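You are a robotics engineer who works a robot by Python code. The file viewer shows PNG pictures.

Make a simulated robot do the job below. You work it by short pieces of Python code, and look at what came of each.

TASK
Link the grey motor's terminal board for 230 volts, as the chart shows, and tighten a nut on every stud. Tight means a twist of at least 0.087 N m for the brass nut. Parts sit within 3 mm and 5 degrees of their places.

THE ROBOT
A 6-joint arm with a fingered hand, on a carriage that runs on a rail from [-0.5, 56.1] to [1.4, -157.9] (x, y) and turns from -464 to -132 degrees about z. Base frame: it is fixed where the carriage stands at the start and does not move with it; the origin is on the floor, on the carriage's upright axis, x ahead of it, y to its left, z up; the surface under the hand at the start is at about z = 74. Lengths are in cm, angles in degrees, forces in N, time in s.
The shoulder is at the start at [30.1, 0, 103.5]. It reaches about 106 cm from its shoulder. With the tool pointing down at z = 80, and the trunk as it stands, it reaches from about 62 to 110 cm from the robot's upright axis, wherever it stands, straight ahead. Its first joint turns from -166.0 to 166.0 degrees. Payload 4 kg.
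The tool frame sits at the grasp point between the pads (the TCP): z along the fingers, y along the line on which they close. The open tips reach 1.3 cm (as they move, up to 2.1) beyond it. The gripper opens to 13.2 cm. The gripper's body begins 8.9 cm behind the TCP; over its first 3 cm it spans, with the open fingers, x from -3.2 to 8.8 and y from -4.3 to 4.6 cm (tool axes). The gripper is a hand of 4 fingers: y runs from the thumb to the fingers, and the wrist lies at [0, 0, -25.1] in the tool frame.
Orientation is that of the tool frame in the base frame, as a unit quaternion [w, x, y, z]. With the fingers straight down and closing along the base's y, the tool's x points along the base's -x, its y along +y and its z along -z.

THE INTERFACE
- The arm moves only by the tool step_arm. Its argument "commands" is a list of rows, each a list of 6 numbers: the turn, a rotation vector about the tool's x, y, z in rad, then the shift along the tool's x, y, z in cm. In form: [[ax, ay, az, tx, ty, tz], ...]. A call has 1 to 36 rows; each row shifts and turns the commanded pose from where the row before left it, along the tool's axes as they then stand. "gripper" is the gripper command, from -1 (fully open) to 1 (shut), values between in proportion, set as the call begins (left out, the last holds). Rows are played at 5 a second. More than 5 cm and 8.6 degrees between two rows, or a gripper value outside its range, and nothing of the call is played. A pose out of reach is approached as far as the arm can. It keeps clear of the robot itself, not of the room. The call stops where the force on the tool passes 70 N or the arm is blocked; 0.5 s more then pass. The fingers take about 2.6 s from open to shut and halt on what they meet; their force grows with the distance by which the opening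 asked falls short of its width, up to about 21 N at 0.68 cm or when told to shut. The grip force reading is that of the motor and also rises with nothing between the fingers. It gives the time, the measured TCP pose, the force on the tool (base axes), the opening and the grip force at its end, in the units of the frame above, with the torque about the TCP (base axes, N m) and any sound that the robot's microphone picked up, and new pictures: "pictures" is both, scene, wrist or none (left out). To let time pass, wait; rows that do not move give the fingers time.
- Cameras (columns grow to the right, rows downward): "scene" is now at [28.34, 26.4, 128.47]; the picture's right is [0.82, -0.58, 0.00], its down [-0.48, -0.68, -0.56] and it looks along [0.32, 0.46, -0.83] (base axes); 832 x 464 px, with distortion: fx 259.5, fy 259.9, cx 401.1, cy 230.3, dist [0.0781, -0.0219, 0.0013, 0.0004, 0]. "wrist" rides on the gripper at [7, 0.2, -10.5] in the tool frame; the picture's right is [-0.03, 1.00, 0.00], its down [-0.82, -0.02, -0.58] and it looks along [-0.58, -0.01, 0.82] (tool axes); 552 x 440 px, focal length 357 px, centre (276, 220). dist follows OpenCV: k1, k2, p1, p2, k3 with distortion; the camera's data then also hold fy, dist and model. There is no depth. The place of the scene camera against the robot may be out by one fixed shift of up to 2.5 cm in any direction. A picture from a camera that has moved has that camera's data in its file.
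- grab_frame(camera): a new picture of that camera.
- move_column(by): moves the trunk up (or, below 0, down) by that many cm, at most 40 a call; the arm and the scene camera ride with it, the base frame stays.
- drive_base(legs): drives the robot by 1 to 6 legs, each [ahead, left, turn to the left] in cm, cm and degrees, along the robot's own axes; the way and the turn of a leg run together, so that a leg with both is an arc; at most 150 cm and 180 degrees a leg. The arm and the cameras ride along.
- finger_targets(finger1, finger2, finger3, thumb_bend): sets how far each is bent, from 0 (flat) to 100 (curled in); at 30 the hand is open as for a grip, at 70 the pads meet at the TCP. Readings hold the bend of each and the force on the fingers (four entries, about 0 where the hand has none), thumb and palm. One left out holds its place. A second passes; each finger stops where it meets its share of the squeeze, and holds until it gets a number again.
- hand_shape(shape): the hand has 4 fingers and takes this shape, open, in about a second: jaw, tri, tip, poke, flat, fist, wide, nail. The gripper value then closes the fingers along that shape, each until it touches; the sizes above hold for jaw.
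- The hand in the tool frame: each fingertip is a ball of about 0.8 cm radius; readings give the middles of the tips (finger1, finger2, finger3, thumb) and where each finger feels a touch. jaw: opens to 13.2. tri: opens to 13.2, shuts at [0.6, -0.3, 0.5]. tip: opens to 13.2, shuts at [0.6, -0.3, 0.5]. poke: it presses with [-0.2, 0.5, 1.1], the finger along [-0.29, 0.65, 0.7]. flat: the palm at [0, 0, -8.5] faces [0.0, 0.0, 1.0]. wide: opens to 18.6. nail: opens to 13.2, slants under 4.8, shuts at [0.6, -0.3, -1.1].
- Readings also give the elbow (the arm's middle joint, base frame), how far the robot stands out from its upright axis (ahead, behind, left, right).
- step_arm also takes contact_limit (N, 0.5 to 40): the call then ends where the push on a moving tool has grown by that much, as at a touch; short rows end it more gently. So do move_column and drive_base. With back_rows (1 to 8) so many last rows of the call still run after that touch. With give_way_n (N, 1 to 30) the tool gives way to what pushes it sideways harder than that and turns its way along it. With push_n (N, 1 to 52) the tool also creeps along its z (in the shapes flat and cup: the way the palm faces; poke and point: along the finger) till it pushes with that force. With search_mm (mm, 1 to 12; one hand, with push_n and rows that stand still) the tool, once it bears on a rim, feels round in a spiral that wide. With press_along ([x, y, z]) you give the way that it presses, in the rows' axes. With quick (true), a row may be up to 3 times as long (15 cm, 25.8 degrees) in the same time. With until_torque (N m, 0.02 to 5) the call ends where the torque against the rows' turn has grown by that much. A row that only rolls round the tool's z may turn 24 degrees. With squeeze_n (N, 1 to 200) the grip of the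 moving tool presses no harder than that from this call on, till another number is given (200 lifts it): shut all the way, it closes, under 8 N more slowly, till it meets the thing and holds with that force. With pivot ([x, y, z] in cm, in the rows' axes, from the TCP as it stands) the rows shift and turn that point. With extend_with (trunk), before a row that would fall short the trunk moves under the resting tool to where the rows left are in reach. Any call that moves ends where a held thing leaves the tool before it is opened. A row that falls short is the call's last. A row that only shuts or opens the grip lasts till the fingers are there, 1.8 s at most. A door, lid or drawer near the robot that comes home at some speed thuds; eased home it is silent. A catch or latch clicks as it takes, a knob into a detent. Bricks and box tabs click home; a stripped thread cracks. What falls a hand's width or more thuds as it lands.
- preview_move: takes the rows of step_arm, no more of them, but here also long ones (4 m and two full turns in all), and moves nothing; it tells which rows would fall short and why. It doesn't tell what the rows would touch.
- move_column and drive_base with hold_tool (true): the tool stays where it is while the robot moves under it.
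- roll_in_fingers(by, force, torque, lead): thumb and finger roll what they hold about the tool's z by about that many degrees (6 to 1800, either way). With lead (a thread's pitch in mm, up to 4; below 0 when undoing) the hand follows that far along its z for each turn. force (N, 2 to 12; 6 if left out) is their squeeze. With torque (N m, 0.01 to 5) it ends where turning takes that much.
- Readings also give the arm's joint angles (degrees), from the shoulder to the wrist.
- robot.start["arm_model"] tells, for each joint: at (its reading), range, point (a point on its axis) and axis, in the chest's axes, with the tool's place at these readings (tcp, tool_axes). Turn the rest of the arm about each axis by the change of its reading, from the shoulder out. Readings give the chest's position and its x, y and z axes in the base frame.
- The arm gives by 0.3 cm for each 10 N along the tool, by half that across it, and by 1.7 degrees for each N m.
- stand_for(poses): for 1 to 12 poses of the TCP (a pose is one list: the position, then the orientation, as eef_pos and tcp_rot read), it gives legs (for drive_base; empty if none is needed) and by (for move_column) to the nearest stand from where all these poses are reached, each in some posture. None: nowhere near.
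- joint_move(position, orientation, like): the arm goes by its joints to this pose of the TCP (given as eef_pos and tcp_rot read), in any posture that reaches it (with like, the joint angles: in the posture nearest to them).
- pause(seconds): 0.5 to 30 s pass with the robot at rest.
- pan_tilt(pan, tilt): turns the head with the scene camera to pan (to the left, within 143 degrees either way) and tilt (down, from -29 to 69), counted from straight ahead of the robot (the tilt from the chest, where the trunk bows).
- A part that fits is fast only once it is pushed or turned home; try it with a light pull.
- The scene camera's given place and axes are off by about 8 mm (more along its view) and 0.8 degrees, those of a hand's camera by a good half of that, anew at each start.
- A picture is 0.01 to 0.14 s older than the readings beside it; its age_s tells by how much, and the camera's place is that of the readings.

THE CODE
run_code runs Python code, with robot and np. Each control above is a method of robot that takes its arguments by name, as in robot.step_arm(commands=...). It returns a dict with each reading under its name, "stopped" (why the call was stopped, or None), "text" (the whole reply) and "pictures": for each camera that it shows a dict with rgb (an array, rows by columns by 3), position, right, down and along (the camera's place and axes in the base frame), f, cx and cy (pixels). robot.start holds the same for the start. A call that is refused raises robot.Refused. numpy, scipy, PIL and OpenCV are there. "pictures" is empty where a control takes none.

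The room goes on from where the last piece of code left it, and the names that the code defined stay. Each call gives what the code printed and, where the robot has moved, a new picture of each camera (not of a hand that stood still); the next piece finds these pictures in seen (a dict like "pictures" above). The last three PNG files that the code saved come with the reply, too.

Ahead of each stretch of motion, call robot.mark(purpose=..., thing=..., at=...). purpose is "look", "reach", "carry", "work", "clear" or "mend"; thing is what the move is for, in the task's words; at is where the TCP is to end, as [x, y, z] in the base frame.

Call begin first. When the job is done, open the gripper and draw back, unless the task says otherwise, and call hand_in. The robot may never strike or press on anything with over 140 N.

Request:
begin()

```text
The code runs in /workdir/runs/start0.
clock: 0.0
eef_pos: [51.59, 16.19, 120.24]
tcp_rot: [0.0, 0.001, 1.0, 0.001]
wrist_force: [0.9, -0.9, -0.6]
wrist_torque: [-0.05, -0.01, -0.01]
grip_width: 13.22
finger_force: 0.1
shape: jaw
bend: [30.0, 30.0, 30.0, 30.0]
finger forces: [0.1, 0.1, 0.1, 0.0, 0.0, 0.0]
fingertips: [[1.83, 7.39, 0.55], [-1.81, 7.37, 0.51], [-1.72, -7.41, 0.49], [1.83, -7.33, 0.5]]
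joint angles: [-37.0, -20.2, 0.0, 115.2, 0.0, 85.0, -53.0]
elbow: [21.76, -6.37, 144.91]
trunk travel left (down, up): [-35.0, 27.8]
robot x, y, heading: [-0.09, 0.42, 0.1]
stands out: [57.0, 30.0, 79.2, 181.1]
chest position: [30.2, 0.06, 103.57]
chest axes: [[1.0, 0.0, 0.0], [0.0, 1.0, 0.0], [0.0, 0.0, 1.0]]
head pan, tilt: [54.6, 56.1]
at 0 s; pictures: scene, wrist
```

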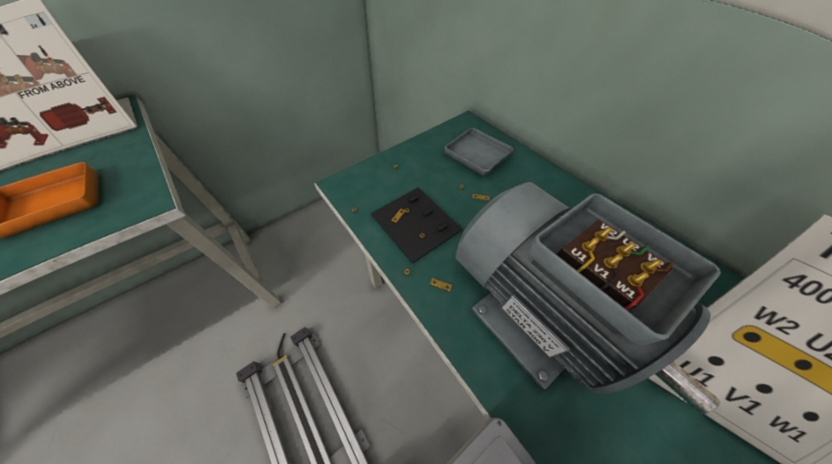

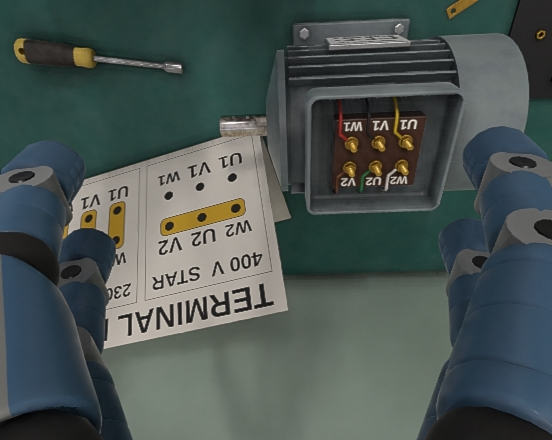

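```python
import numpy as np, cv2, json
from PIL import Image
print(robot.start.keys())
for k,v in robot.start.items():
    if k not in('pictures','text'): print(k, v)
for c,p in robot.start['pictures'].items():
    print(c,{k:v for k,v in p.items() if k!='rgb'})
def save(img,name,box=None,s=3):
    if box is not None:
        x0,y0,x1,y1=box; img=img[y0:y1,x0:x1]
    Image.fromarray(cv2.resize(np.ascontiguousarray(img),None,fx=s,fy=s,interpolation=cv2.INTER_CUBIC)).save(name)
S0=robot.start['pictures']['scene'];W0=robot.start['pictures']['wrist']
save(S0['rgb'],'a.png',(310,130,530,310),6)
save(S0['rgb'],'b.png',(520,170,740,350),6)
save(W0['rgb'],'c.png',(290,70,470,230),6)
print([m for m in dir(robot) if not m.startswith('_')])
```

```text
dict_keys(['stopped', 'text', 'clock', 'eef_pos', 'tcp_rot', 'wrist_force', 'wrist_torque', 'grip_width', 'finger_force', 'shape', 'bend', 'finger forces', 'fingertips', 'joint angles', 'elbow', 'trunk travel left (down, up)', 'robot x, y, heading', 'stands out', 'chest position', 'chest axes', 'head pan, tilt', 'pictures', 'arm_model'])
stopped None
clock 0.0
eef_pos [51.59, 16.19, 120.24]
tcp_rot [0.0, 0.001, 1.0, 0.001]
wrist_force [0.9, -0.9, -0.6]
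wrist_torque [-0.05, -0.01, -0.01]
grip_width 13.22
finger_force 0.1
shape jaw
bend [30.0, 30.0, 30.0, 30.0]
finger forces [0.1, 0.1, 0.1, 0.0, 0.0, 0.0]
fingertips [[1.83, 7.39, 0.55], [-1.81, 7.37, 0.51], [-1.72, -7.41, 0.49], [1.83, -7.33, 0.5]]
joint angles [-37.0, -20.2, 0.0, 115.2, 0.0, 85.0, -53.0]
elbow [21.76, -6.37, 144.91]
trunk travel left (down, up) [-35.0, 27.8]
robot x, y, heading [-0.09, 0.42, 0.1]
stands out [57.0, 30.0, 79.2, 181.1]
chest position [30.2, 0.06, 103.57]
chest axes [[1.0, 0.0, 0.0], [0.0, 1.0, 0.0], [0.0, 0.0, 1.0]]
head pan, tilt [54.6, 56.1]
arm_model {'at': [-37.0, -20.23, 0.0, 115.24, -0.01, 84.99, -53.0], 'range': [[-164.0, 164.0], [-84.0, 118.0], [0.0, 0.0], [2.0, 147.0], [-164.0, 164.0], [-115.0, 115.0], [-172.0, 172.0]], 'point': [[0.0, 0.0, -16.25], [0.0, 0.0, 0.0], [-3.51, -2.65, 11.94], [-8.71, -6.56, 41.17], [1.14, 0.86, 44.11], [21.49, 16.19, 41.88], [21.49, 16.19, 34.88]], 'axis': [[0.0, 0.0, -1.0], [-0.6019, 0.7986, 0.0], [0.0, 0.0, 0.0], [-0.6019, 0.7986, 0.0], [0.7955, 0.5996, -0.0873], [-0.6019, 0.7986, -0.0001], [0.0, -0.0001, -1.0]], 'slides': [False, False, False, False, False, False, False], 'tcp': [21.49, 16.19, 16.74], 'tool_axes': [[-1.0, 0.0, 0.0], [0.0, 1.0, -0.0001], [0.0, -0.0001, -1.0]]}
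scene {'position': array([ 28.34,  26.4 , 128.47]), 'right': array([ 0.8152, -0.5791,  0.    ]), 'down': array([-0.4805, -0.6764, -0.5582]), 'along': array([ 0.3233,  0.4551, -0.8297]), 'f': 259.5, 'cx': 401.1, 'cy': 230.3, 'fy': 259.9, 'dist': array([ 0.0781, -0.0219,  0.0013,  0.0004,  0.    ]), 'model': 'radial', 'age_s': 0.027}
wrist {'position': array([ 44.49,  16.36, 130.74]), 'right': array([0.0255, 0.9997, 0.0013]), 'down': array([ 0.8156, -0.0215,  0.5782]), 'along': array([ 0.5781, -0.0137, -0.8159]), 'f': 357.1, 'cx': 276.0, 'cy': 220.0, 'age_s': 0.042}
['Refused', 'start']
at 0 s; pictures: a.png, b.png, c.png
```

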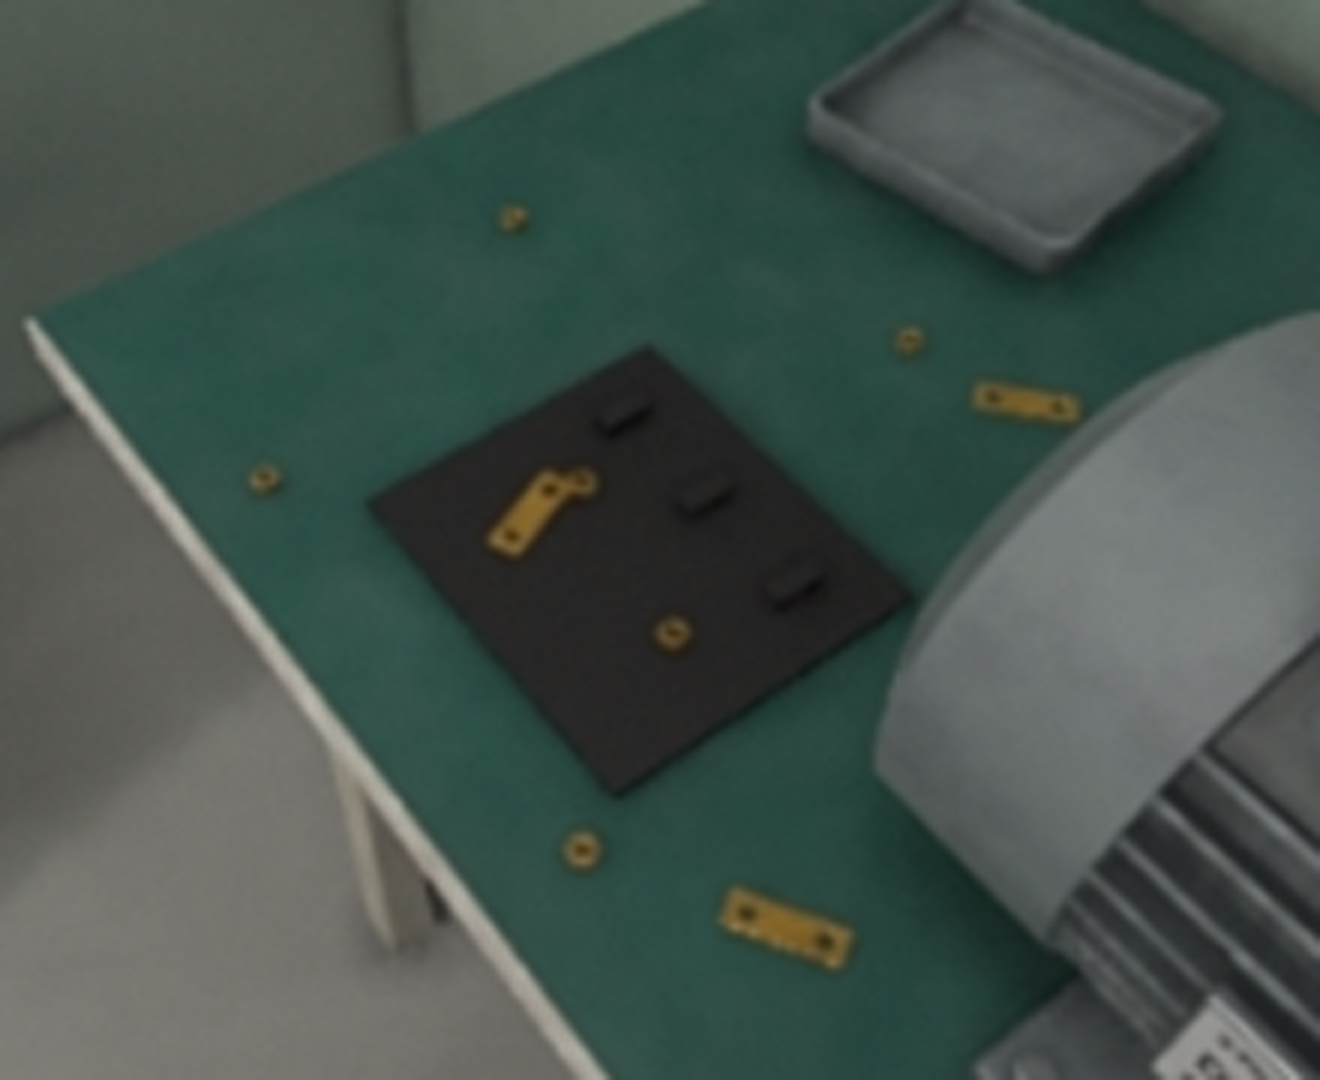

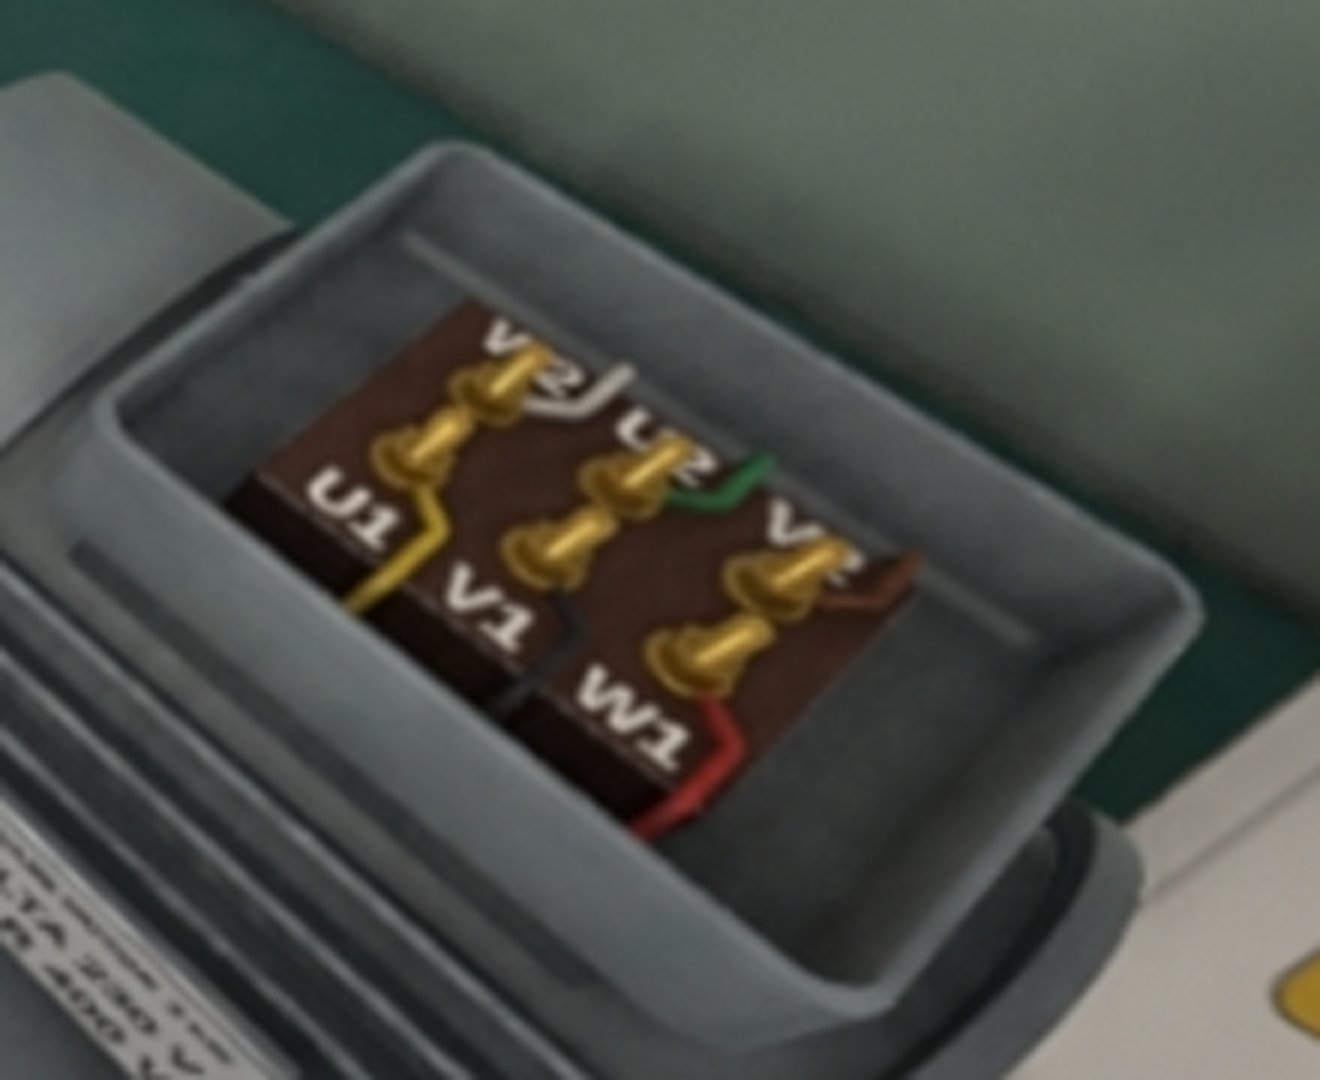

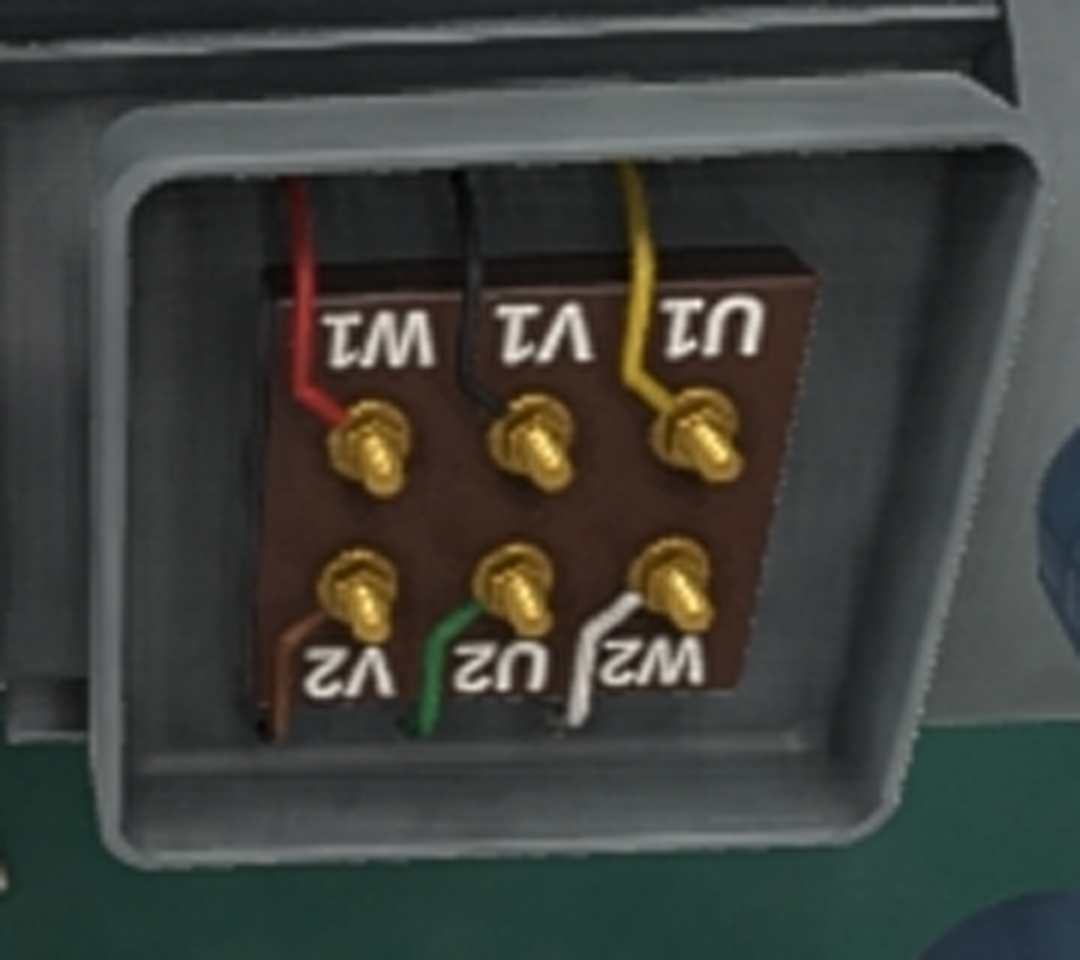

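```python
from scipy.spatial.transform import Rotation as Rot
np.set_printoptions(precision=3,suppress=True,linewidth=160)
def camR(p): return np.array([p['right'],p['down'],p['along']]).T
def ray(p,u,v):
    if 'dist' in p and p['dist'] is not None:
        K=np.array([[p['f'],0,p['cx']],[0,p.get('fy',p['f']),p['cy']],[0,0,1]])
        x=cv2.undistortPointsIter(np.array([[[u,v]]],float),K,np.array(p['dist']),None,None,(3,100,1e-9))[0,0]
    else: x=[(u-p['cx'])/p['f'],(v-p['cy'])/p['f']]
    d=camR(p)@np.array([x[0],x[1],1.]); return np.array(p['position'],float),d/np.linalg.norm(d)
def proj(p,P):
    P=np.atleast_2d(np.array(P,float)); q=(P-p['position'])@camR(p)
    if 'dist' in p and p['dist'] is not None:
        K=np.array([[p['f'],0,p['cx']],[0,p.get('fy',p['f']),p['cy']],[0,0,1]])
        return cv2.projectPoints(q.reshape(-1,1,3),np.zeros(3),np.zeros(3),K,np.array(p['dist']))[0].reshape(-1,2)
    return np.c_[p['cx']+p['f']*q[:,0]/q[:,2],p['cy']+p['f']*q[:,1]/q[:,2]]
def onz(p,u,v,z):
    o,d=ray(p,u,v); return o+d*(z-o[2])/d[2]
def tri(obs):
    A=np.zeros((3,3));b=np.zeros(3);rs=[ray(*o) for o in obs]
    for o,d in rs:
        M=np.eye(3)-np.outer(d,d);A+=M;b+=M@o
    P=np.linalg.solve(A,b); return P,[round(float(np.linalg.norm(np.cross(P-o,d))),2) for o,d in rs]
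def z2p(x,y,box,s): return (box[0]+(x+.5)/s-.5, box[1]+(y+.5)/s-.5)
sb=(520,170);wb=(290,70)
st={'U1':((455,425),(725,465)),'V1':((598,522),(553,475)),'W1':((756,632),(385,480)),'W2':((533,358),(695,615)),'U2':((675,448),(535,620)),'V2':((833,550),(372,627))}
for k,(a,b) in st.items():
    print(k,tri([(S0,*z2p(*a,sb,6)),(W0,*z2p(*b,wb,6))]))
for k,(a,b) in {'boardU1':((258,470),(815,272)),'boardW2':((475,298),(738,688)),'rim1':((100,410),(1035,135)),'rim2':((450,145),(890,830)),'rim3':((1200,605),(115,860)),'rim4':((860,1015),(120,180))}.items():
    print(k,tri([(S0,*z2p(*a,sb,6)),(W0,*z2p(*b,wb,6))]))
print('nut',tri([(S0,*z2p(672,633,(310,130),6)),(W0,541,34)]))
print('bolt',tri([(S0,543,377),(W0,305,34)]),tri([(S0,482,309),(W0,397,29)]))
for k,a in {'n1':(512,217),'n2':(263,478),'n3':(581,482),'n4':(672,633),'n5':(908,340),'n6':(582,850),'L1a':(550,489),'L1b':(511,537),'L2a':(993,398),'L2b':(1059,408),'L3a':(746,913),'L3b':(824,942),'corner':(30,318),'m1':(370,503),'m2':(650,345),'m3':(912,598),'m4':(616,796)}.items():
    print(k,onz(S0,*z2p(*a,(310,130),6),74))
print('driver',onz(W0,15,50,75),onz(W0,95,58,75),onz(W0,183,69,75))
save(W0['rgb'],'a.png',(0,0,220,120),6)
save(np.rot90(W0['rgb'],2),'b.png',(240,70,520,320),4)
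save(S0['rgb'],'c.png',(460,260,620,400),6)
```

```text
U1 (array([ 57.193,  27.224, 101.637]), [0.62, 0.62])
V1 (array([ 57.084,  24.601, 101.934]), [0.71, 0.71])
W1 (array([ 56.837,  22.026, 102.329]), [0.82, 0.82])
W2 (array([ 59.555,  27.223, 101.849]), [0.55, 0.55])
U2 (array([ 59.299,  24.646, 102.264]), [0.62, 0.62])
V2 (array([ 59.086,  22.088, 102.625]), [0.72, 0.72])
boardU1 (array([55.193, 28.858, 99.445]), [0.58, 0.58])
boardW2 (array([ 61.734,  28.792, 100.349]), [0.5, 0.5])
rim1 (array([53.277, 31.49 , 99.861]), [0.43, 0.43])
rim2 (array([ 63.93 ,  31.431, 101.364]), [0.42, 0.42])
rim3 (array([ 62.741,  18.299, 102.942]), [0.88, 0.88])
rim4 (array([ 52.508,  17.965, 101.69 ]), [1.15, 1.15])
nut (array([52.577, 51.97 , 75.831]), [0.72, 0.72])
bolt (array([50.239, 18.559, 80.9  ]), [1.75, 1.75]) (array([50.818, 31.091, 78.287]), [1.13, 1.13])
n1 [61.643 76.51  74.   ]
n2 [43.109 69.159 74.   ]
n3 [54.515 60.795 74.   ]
n4 [52.903 52.144 74.   ]
n5 [72.11  58.719 74.   ]
n6 [44.072 46.385 74.   ]
L1a [53.162 61.273 74.   ]
L1b [50.253 60.103 74.   ]
L2a [72.789 53.777 74.   ]
L2b [74.774 51.605 74.   ]
L3a [47.542 40.835 74.   ]
L3b [49.155 38.334 74.   ]
corner [38.931 83.958 74.   ]
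m1 [46.245 65.224 74.   ]
m2 [62.022 65.563 74.   ]
m3 [62.206 47.696 74.   ]
m4 [46.491 47.46  74.   ]
driver [ 53.227 -21.109  75.   ] [ 54.574 -10.023  75.   ] [56.397  2.437 75.   ]
at 0 s; pictures: a.png, b.png, c.png
```

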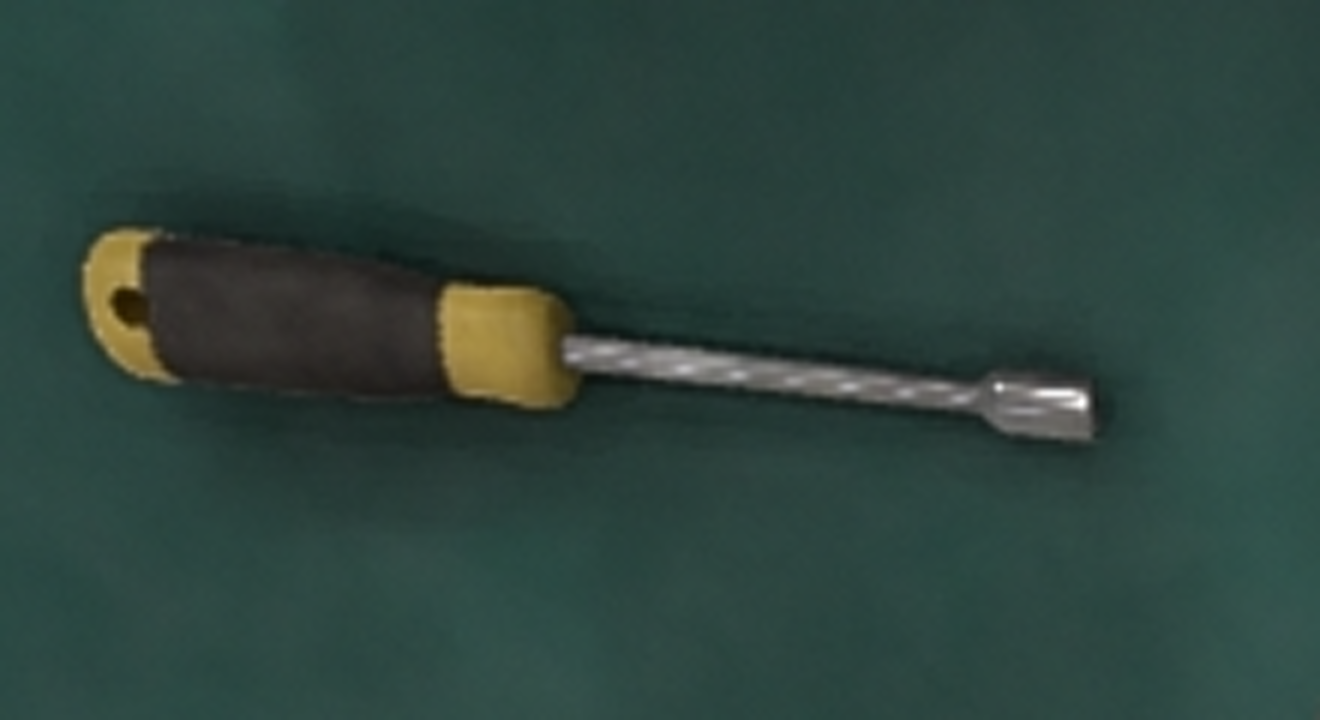

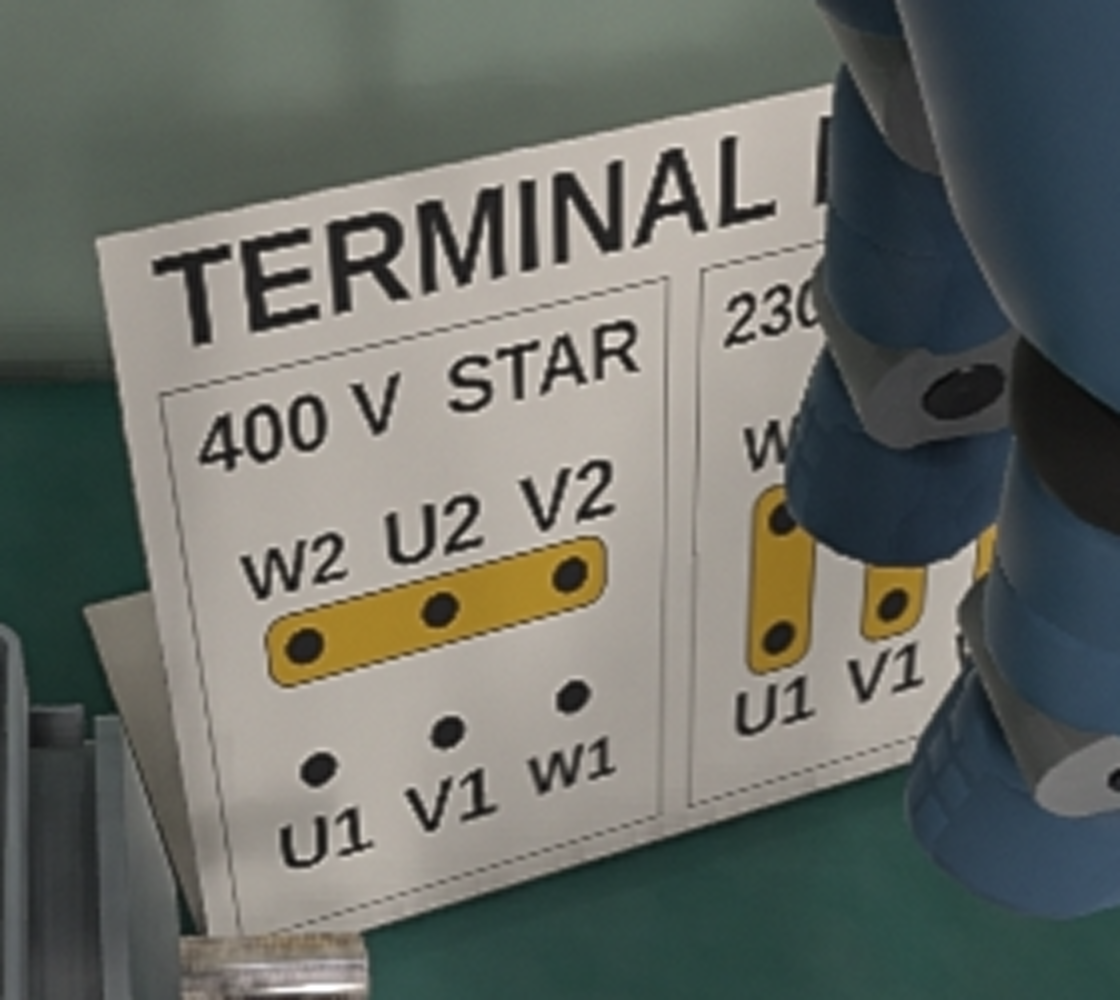

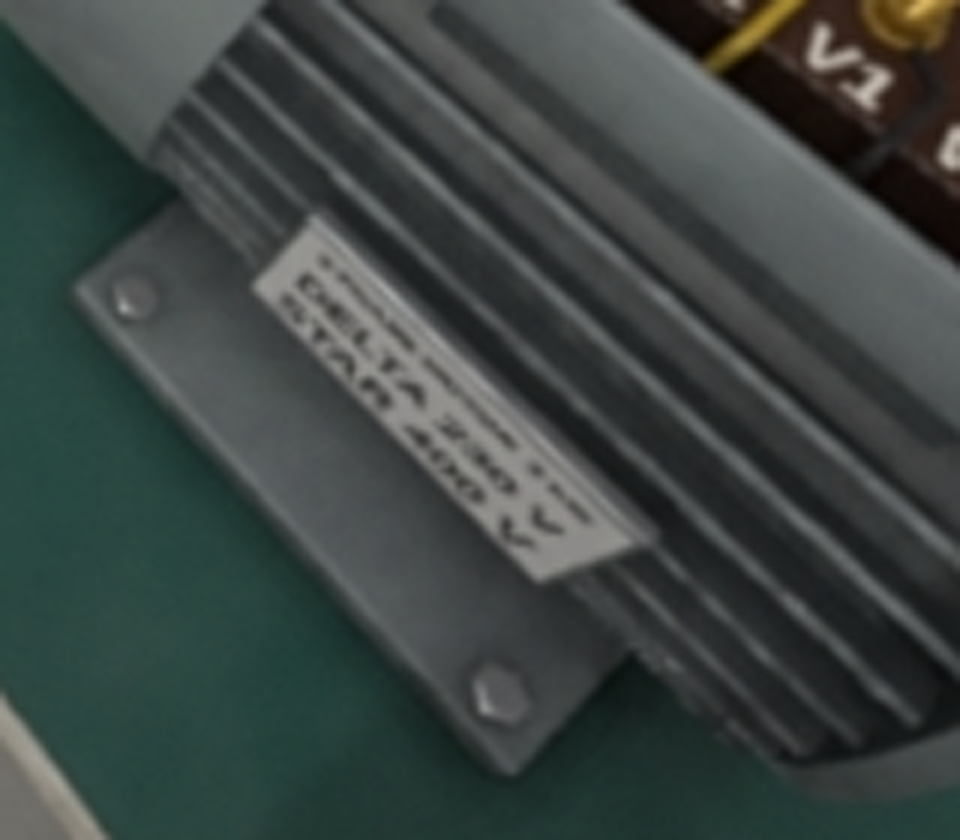

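```python
save(W0['rgb'],'a.png',(400,0,552,110),8)
save(W0['rgb'],'b.png',(270,0,430,90),8)
save(S0['rgb'],'c.png',(420,150,832,464),3)
```

```text
at 0 s; pictures: a.png, b.png, c.png
```

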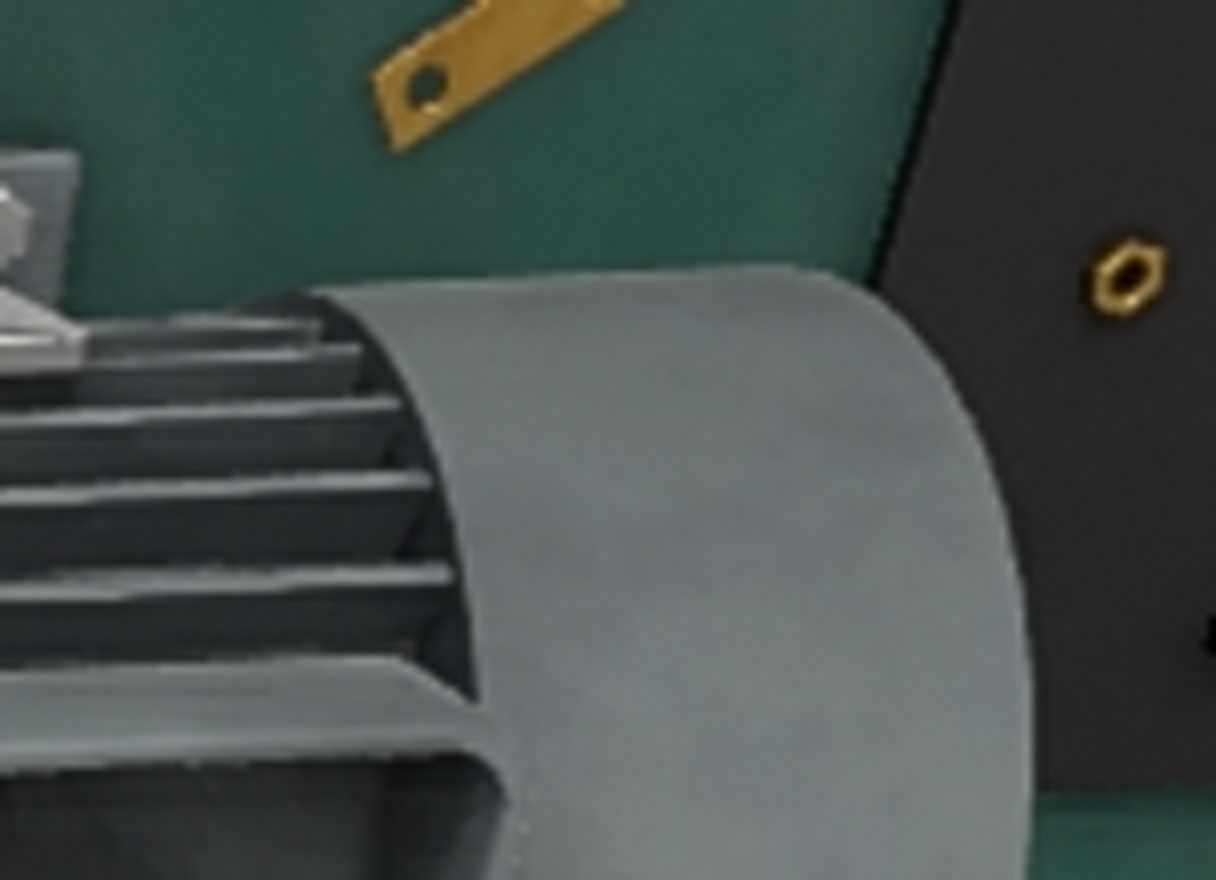

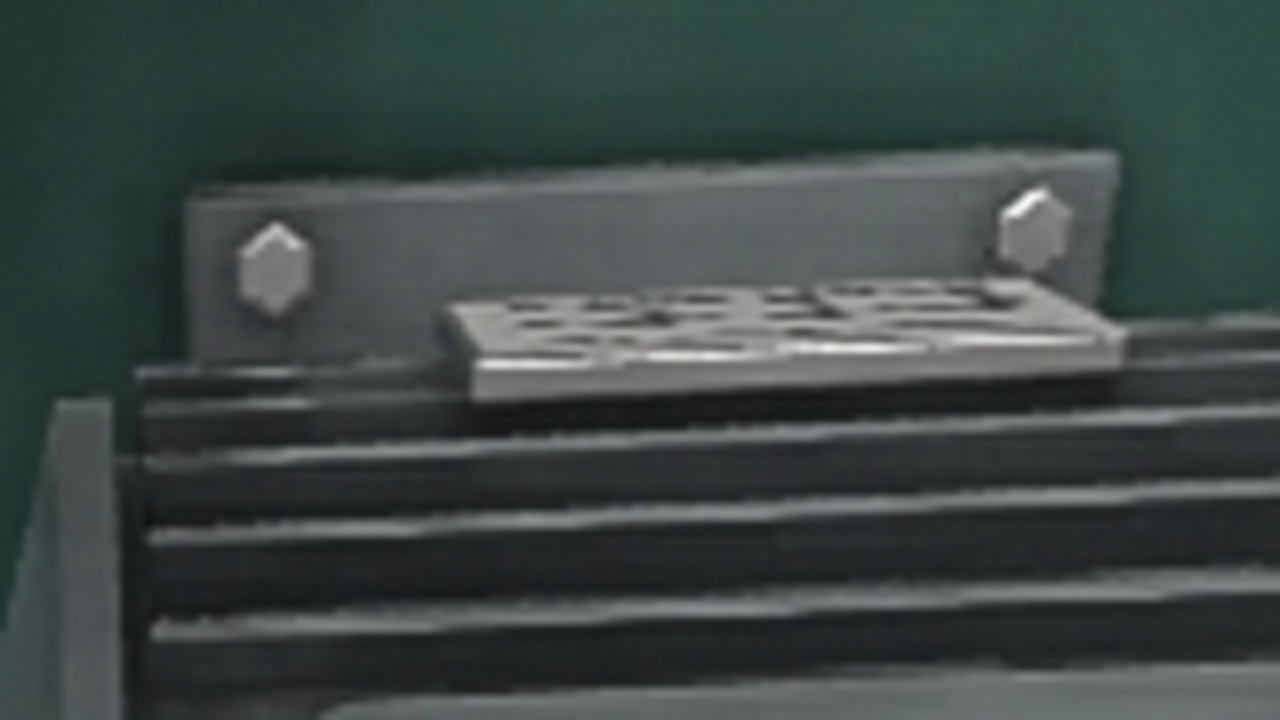

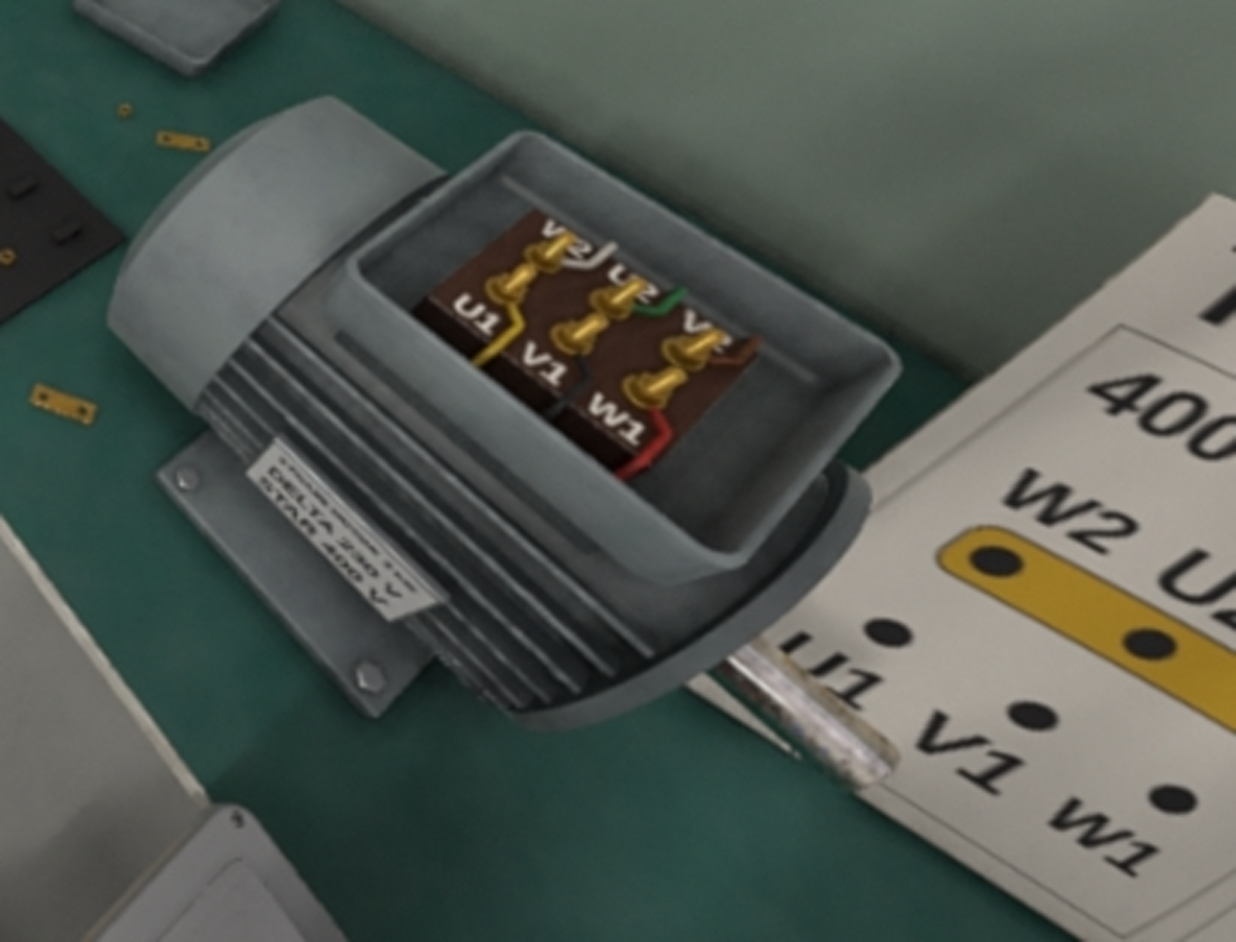

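```python
from scipy.optimize import least_squares
def adj(p,x):
    q=dict(p);R=Rot.from_rotvec(x[3:6]).as_matrix()
    q['position']=np.array(p['position'])+x[:3]
    for k in('right','down','along'): q[k]=R@p[k]
    return q
cor={k:(z2p(*a,sb,6),z2p(*b,wb,6)) for k,(a,b) in st.items()}
cb=(420,150)
cor.update({'n4':(z2p(672,633,(310,130),6),z2p(1130,277,(400,0),8)),
'L3b':(z2p(824,942,(310,130),6),z2p(427,87,(400,0),8)),
'b1':(z2p(133,297,(460,260),6),z2p(1035,230,(270,0),8)),
'b2':(z2p(502,692,(460,260),6),z2p(275,268,(270,0),8)),
'c1':(z2p(75,293,(460,260),6),z2p(1118,155,(270,0),8)),
'c2':(z2p(508,773,(460,260),6),z2p(187,200,(270,0),8)),
'dW2':(z2p(997,561,cb,3),(238.5,208.5)),'dU2':(z2p(1150,645,cb,3),(202,217)),
'dU1':(z2p(888,632,cb,3),(232,177)),'dV1':(z2p(1033,716,cb,3),(199.5,186)),'dW1':(z2p(1173,800,cb,3),(168.3,195.3)),
'bU1':(z2p(258,470,sb,6),z2p(815,272,wb,6)),'bW2':(z2p(475,298,sb,6),z2p(738,688,wb,6))})
ks=list(cor)
def res(x):
    s=adj(S0,x[:6]);P=x[6:].reshape(-1,3);r=[]
    for k,p in zip(ks,P):
        r+=list((proj(s,p)[0]-cor[k][0])/.5)+list((proj(W0,p)[0]-cor[k][1])/.5)
    d=dict(zip(ks,P))
    r+=list(x[:3]/1.5)+list(x[3:6]/.012)+[(d['n4'][2]-74.7)/.5,(d['L3b'][2]-74.1)/.5,(d['b1'][2]-d['b2'][2])/.2,(d['c1'][2]-d['c2'][2])/.2]
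    zs=np.array([d[k][2] for k in st]);r+=list((zs-zs.mean())/.1)
    return np.array(r)
x0=np.r_[np.zeros(6),np.array([tri([(S0,*cor[k][0]),(W0,*cor[k][1])])[0] for k in ks]).ravel()]
o=least_squares(res,x0);print(o.cost,o.x[:3],np.degrees(o.x[3:6]))
for k,p in zip(ks,o.x[6:].reshape(-1,3)):print(k,p)
Sx=o.x[:6].copy();S0c=adj(S0,Sx)
parts={}
for k,a in {'n1':(512,217),'n2':(263,478),'n3':(581,482),'n4':(672,633),'n5':(908,340),'n6':(582,850),'L1a':(550,489),'L1b':(511,537),'L2a':(993,398),'L2b':(1059,408),'L3a':(746,913),'L3b':(824,942),'corner':(30,318),'m1':(370,503),'m2':(650,345),'m3':(912,598),'m4':(616,796)}.items():
    parts[k]=onz(S0c,*z2p(*a,(310,130),6),74.3);print(k,parts[k])
def Ryaw(psi): return Rot.from_euler('z',psi,degrees=True)*Rot.from_quat([0,1,0,0])
def quat(R): q=R.as_quat(); return [float(q[3]),*map(float,q[:3])]
for k in['n1','n2','n5','L2a','L3a','n6']:
    print(k,robot.stand_for(poses=[[*map(float,parts[k][:2]),75.0,*quat(Ryaw(0))]])['text'])
```

```text
19.169502827473604 [ 1.504  1.891 -3.425] [ 1.016 -0.616  0.41 ]
U1 [59.446 29.389 97.552]
V1 [59.565 26.584 97.532]
W1 [59.569 23.773 97.568]
W2 [62.258 29.446 97.517]
U2 [62.284 26.673 97.561]
V2 [62.347 23.853 97.578]
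n4 [53.147 53.406 74.801]
L3b [49.983 40.624 74.042]
b1 [51.745 33.063 75.811]
b2 [52.02  20.076 75.899]
c1 [50.719 34.43  74.999]
c2 [51.042 18.636 74.952]
dW2 [72.749 10.106 87.568]
dU2 [74.593  4.614 87.059]
dU1 [70.591  9.056 82.308]
dV1 [72.011  3.872 82.372]
dW1 [73.609 -1.373 82.266]
bU1 [56.887 30.979 95.8  ]
bW2 [64.701 31.171 95.877]
n1 [61.808 77.217 74.3  ]
n2 [44.098 69.825 74.3  ]
n3 [54.953 61.961 74.3  ]
n4 [53.41  53.675 74.3  ]
n5 [71.753 60.204 74.3  ]
n6 [45.055 48.106 74.3  ]
L1a [53.665 62.4   74.3  ]
L1b [50.897 61.241 74.3  ]
L2a [72.368 55.473 74.3  ]
L2b [74.252 53.419 74.3  ]
L3a [48.337 42.893 74.3  ]
L3b [49.86  40.547 74.3  ]
corner [40.078 84.046 74.3  ]
m1 [47.085 66.093 74.3  ]
m2 [62.131 66.645 74.3  ]
m3 [62.238 49.546 74.3  ]
m4 [47.338 49.151 74.3  ]
n1 legs: [[-0.21, 22.98, 0.0]]
by: 0.0
n2 legs: [[-0.08, 8.39, 0.0]]
by: 0.0
n5 legs: [[-0.14, 15.0, 0.0]]
by: 0.0
L2a legs: [[-0.08, 8.39, 0.0]]
by: 0.0
L3a legs: []
by: 0.0
n6 legs: []
by: 0.0
at 0 s; pictures: scene, wrist
```

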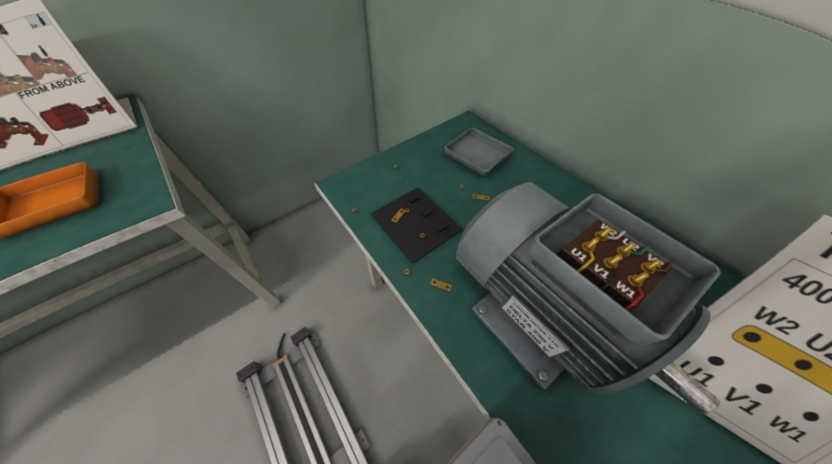

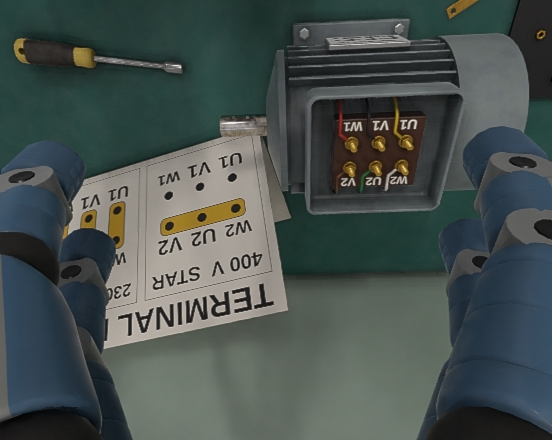

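```python
cur={'r':robot.start}
def Rq(q): return Rot.from_quat([q[1],q[2],q[3],q[0]])
def pose(r=None):
    r=r or cur['r']; return np.array(r['eef_pos'],float),Rq(r['tcp_rot'])
def rows_between(poses,start=None):
    p,R=start or pose();rows=[]
    for p2,R2 in poses:
        rows.append([*map(float,(R.inv()*R2).as_rotvec()),*map(float,R.inv().apply(np.array(p2)-p))]);p,R=np.array(p2,float),R2
    return rows
for k,psi in [('n1',45),('n2',60),('n5',30),('L2a',-47),('L3a',-57),('n6',30),('L1a',22)]:
    P=parts[k].copy();P[2]=75
    t=robot.preview_move(commands=rows_between([([50,35,110],Ryaw(psi/2)),([P[0],P[1],100],Ryaw(psi)),(P,Ryaw(psi))]))
    print(k,t['text'])
print(robot.stand_for(poses=[[*map(float,parts[k][:2]),75.0,*quat(Ryaw(0))] for k in['n1','n2','n5','L2a','L3a','n6']]+[[59.5,23.8,97,*quat(Ryaw(0))]])['text'])
print(onz(S0c,499,419,87))
```

```text
n1 would fall short: row 2, 3 (row 2: the arm is stretched; short by 6.6 cm and 3.0 degrees; no clear posture reaches the last pose from here; it does with the tool turned by [30.0, 0.0, 0.0] degrees about the base axes; with extend_with the robot looks for a place from which the rows are in reach)
fingertips at the last pose, as now bent (base frame): [[55.2, 81.1, 74.4], [57.7, 83.6, 74.3], [68.2, 73.2, 74.4], [65.6, 70.6, 74.4]]
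n2 would fall short: row 2, 3 (row 2: the arm would meet the robot's body; short by 15.9 cm and 13.0 degrees; another posture of the arm reaches the last pose; with extend_with the robot looks for a place from which the rows are in reach)
fingertips at the last pose, as now bent (base frame): [[36.6, 71.8, 74.4], [38.4, 75.0, 74.4], [51.3, 67.6, 74.4], [49.5, 64.5, 74.4]]
n5 every row is in reach
fingertips at the last pose, as now bent (base frame): [[66.4, 65.6, 74.4], [69.5, 67.5, 74.4], [76.9, 54.7, 74.4], [73.8, 52.8, 74.4]]
L2a every row is in reach
fingertips at the last pose, as now bent (base frame): [[76.4, 61.8, 74.4], [78.9, 59.2, 74.4], [68.1, 49.0, 74.4], [65.6, 51.7, 74.4]]
L3a every row is in reach
fingertips at the last pose, as now bent (base frame): [[53.5, 48.3, 74.4], [55.4, 45.3, 74.4], [43.0, 37.2, 74.4], [41.1, 40.3, 74.4]]
n6 would fall short: row 3 (row 3: the arm would meet the robot's body; short by 14.1 cm and 0.0 degrees; another posture of the arm reaches the last pose; with extend_with the robot looks for a place from which the rows are in reach)
fingertips at the last pose, as now bent (base frame): [[39.7, 53.5, 74.4], [42.8, 55.3, 74.4], [50.2, 42.5, 74.4], [47.1, 40.7, 74.4]]
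L1a every row is in reach
fingertips at the last pose, as now bent (base frame): [[49.1, 68.5, 74.4], [52.4, 69.9, 74.4], [58.0, 56.1, 74.4], [54.7, 54.8, 74.4]]
legs: [[-0.15, 15.89, 0.0]]
by: 0.0
[39.158 21.999 87.   ]
at 0 s; pictures: scene, wrist
```

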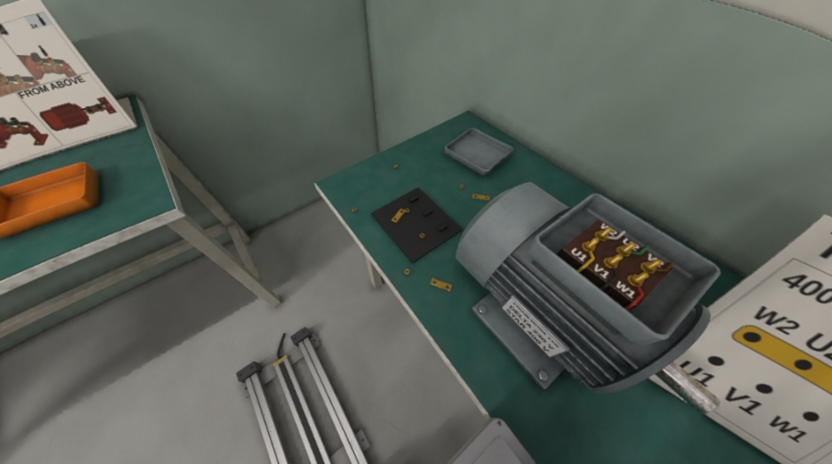

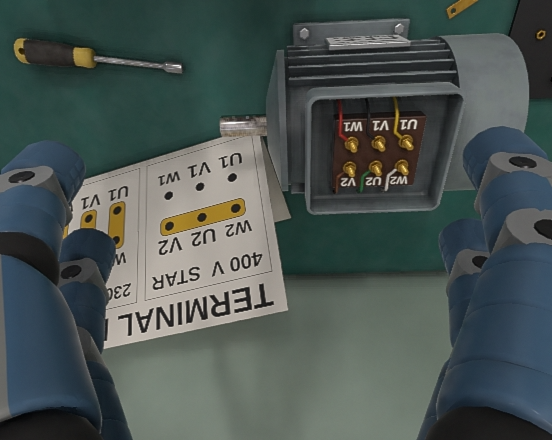

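```python
def chk(dy,dth,P,psi,hi=100):
    Rb=Rot.from_euler('z',-dth,degrees=True)
    T=lambda p:Rb.apply(np.array(p,float)-[0,dy,0])
    ps=[(T([60,30,108]),Rb*Ryaw(0)),(T([P[0],P[1],hi]),Rb*Ryaw(psi)),(T(P),Rb*Ryaw(psi))]
    t=robot.preview_move(commands=rows_between(ps))['text'].split('\n')[0]
    if 'every row' in t: return 'ok'
    import re
    m=re.search(r'\(row (\d+): ([^;]*); short by ([\d.]+)',t)
    return f"r{m.group(1)}:{m.group(2)[-8:]}:{m.group(3)}" if m else t[:50]
tg={'n1':(parts['n1'],30),'n2':(parts['n2'],45),'n5':(parts['n5'],0),'L2':((parts['L2a']+parts['L2b'])/2,-47),'L3':((parts['L3a']+parts['L3b'])/2,-57),'n6':(parts['n6'],0),'n4':(parts['n4'],0),'L1':((parts['L1a']+parts['L1b'])/2,22),'W1':(np.array([59.5,23.8,96]),0)}
for dy,dth in [(12,0),(16,0),(20,0),(26,0),(8,10),(12,10),(4,15),(0,20)]:
    print(dy,dth,{k:chk(dy,dth,P,psi,max(92,P[2]+5)) for k,(P,psi) in tg.items()})
```

```text
12 0 {'n1': 'ok', 'n2': "r2:t's body:6.6", 'n5': 'ok', 'L2': 'ok', 'L3': 'ok', 'n6': 'ok', 'n4': 'ok', 'L1': 'ok', 'W1': 'ok'}
16 0 {'n1': 'ok', 'n2': "r2:t's body:4.2", 'n5': 'ok', 'L2': 'ok', 'L3': 'ok', 'n6': 'ok', 'n4': 'ok', 'L1': 'ok', 'W1': 'ok'}
20 0 {'n1': 'ok', 'n2': "r2:t's body:1.6", 'n5': 'ok', 'L2': 'ok', 'L3': 'r3:houlder):14.4', 'n6': 'ok', 'n4': 'ok', 'L1': 'ok', 'W1': 'ok'}
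26 0 {'n1': 'ok', 'n2': "r3:t's body:9.0", 'n5': 'ok', 'L2': 'ok', 'L3': 'r2:houlder):5.5', 'n6': 'r2:houlder):6.0', 'n4': 'ok', 'L1': 'ok', 'W1': 'ok'}
8 10 {'n1': 'ok', 'n2': 'ok', 'n5': 'ok', 'L2': 'ok', 'L3': 'ok', 'n6': 'ok', 'n4': 'ok', 'L1': 'ok', 'W1': 'ok'}
12 10 {'n1': 'ok', 'n2': 'ok', 'n5': 'ok', 'L2': 'ok', 'L3': 'ok', 'n6': 'ok', 'n4': 'ok', 'L1': 'ok', 'W1': 'ok'}
4 15 {'n1': 'ok', 'n2': 'ok', 'n5': 'ok', 'L2': 'ok', 'L3': 'ok', 'n6': 'ok', 'n4': 'ok', 'L1': 'ok', 'W1': 'ok'}
0 20 {'n1': 'ok', 'n2': 'ok', 'n5': 'ok', 'L2': 'ok', 'L3': 'ok', 'n6': 'ok', 'n4': 'ok', 'L1': 'ok', 'W1': 'ok'}
at 0 s; pictures: scene, wrist
```

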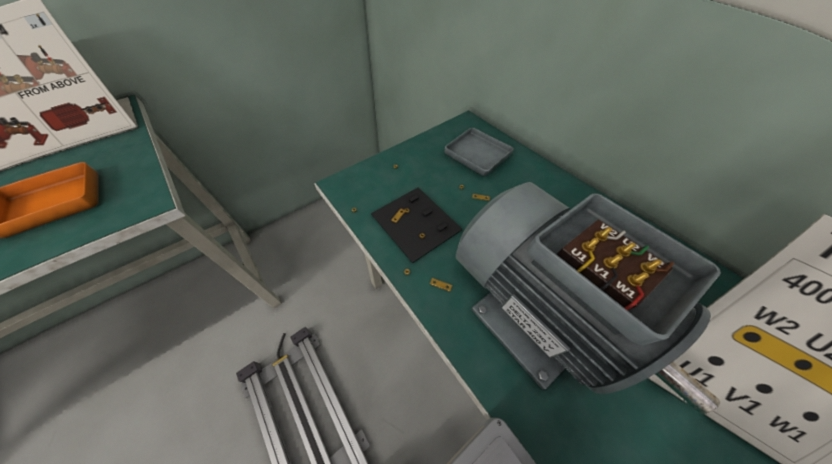

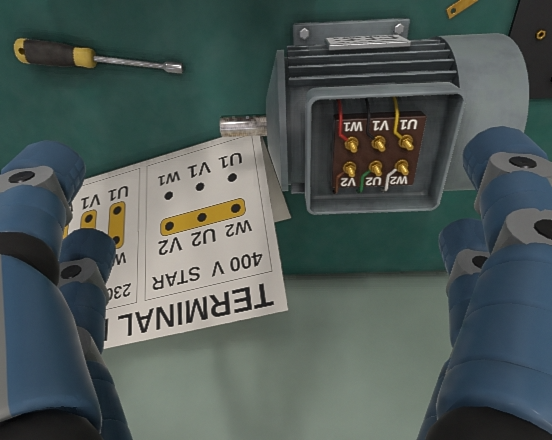

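```python
robot.mark(purpose="look",thing="chart and table edge",at=[51.6,16.2,120.2])
r=robot.pan_tilt(pan=-12,tilt=66);cur['r']=r
print(r['text']);S1=r['pictures']['scene']
save(S1['rgb'],'a.png',None,2)
```

```text
clock: 1.8
eef_pos: [51.59, 16.19, 120.24]
tcp_rot: [0.0, 0.001, 1.0, 0.001]
wrist_force: [-0.6, -0.8, -0.2]
wrist_torque: [0.03, 0.01, -0.02]
grip_width: 13.22
finger_force: 0.1
shape: jaw
bend: [30.0, 30.0, 30.0, 30.0]
finger forces: [0.0, 0.0, 0.1, 0.0, 0.0, 0.1]
fingertips: [[1.83, 7.39, 0.55], [-1.81, 7.37, 0.51], [-1.72, -7.41, 0.49], [1.83, -7.33, 0.5]]
joint angles: [-37.0, -20.2, 0.0, 115.2, 0.0, 85.0, -53.0]
elbow: [21.76, -6.37, 144.91]
trunk travel left (down, up): [-35.0, 27.8]
robot x, y, heading: [-0.09, 0.42, 0.1]
stands out: [57.0, 30.0, 79.2, 181.1]
chest position: [30.2, 0.06, 103.57]
chest axes: [[1.0, 0.0, 0.0], [0.0, 1.0, 0.0], [0.0, 0.0, 1.0]]
head pan, tilt: [-12.0, 66.0]
at 2 s; pictures: scene, wrist, a.png
```

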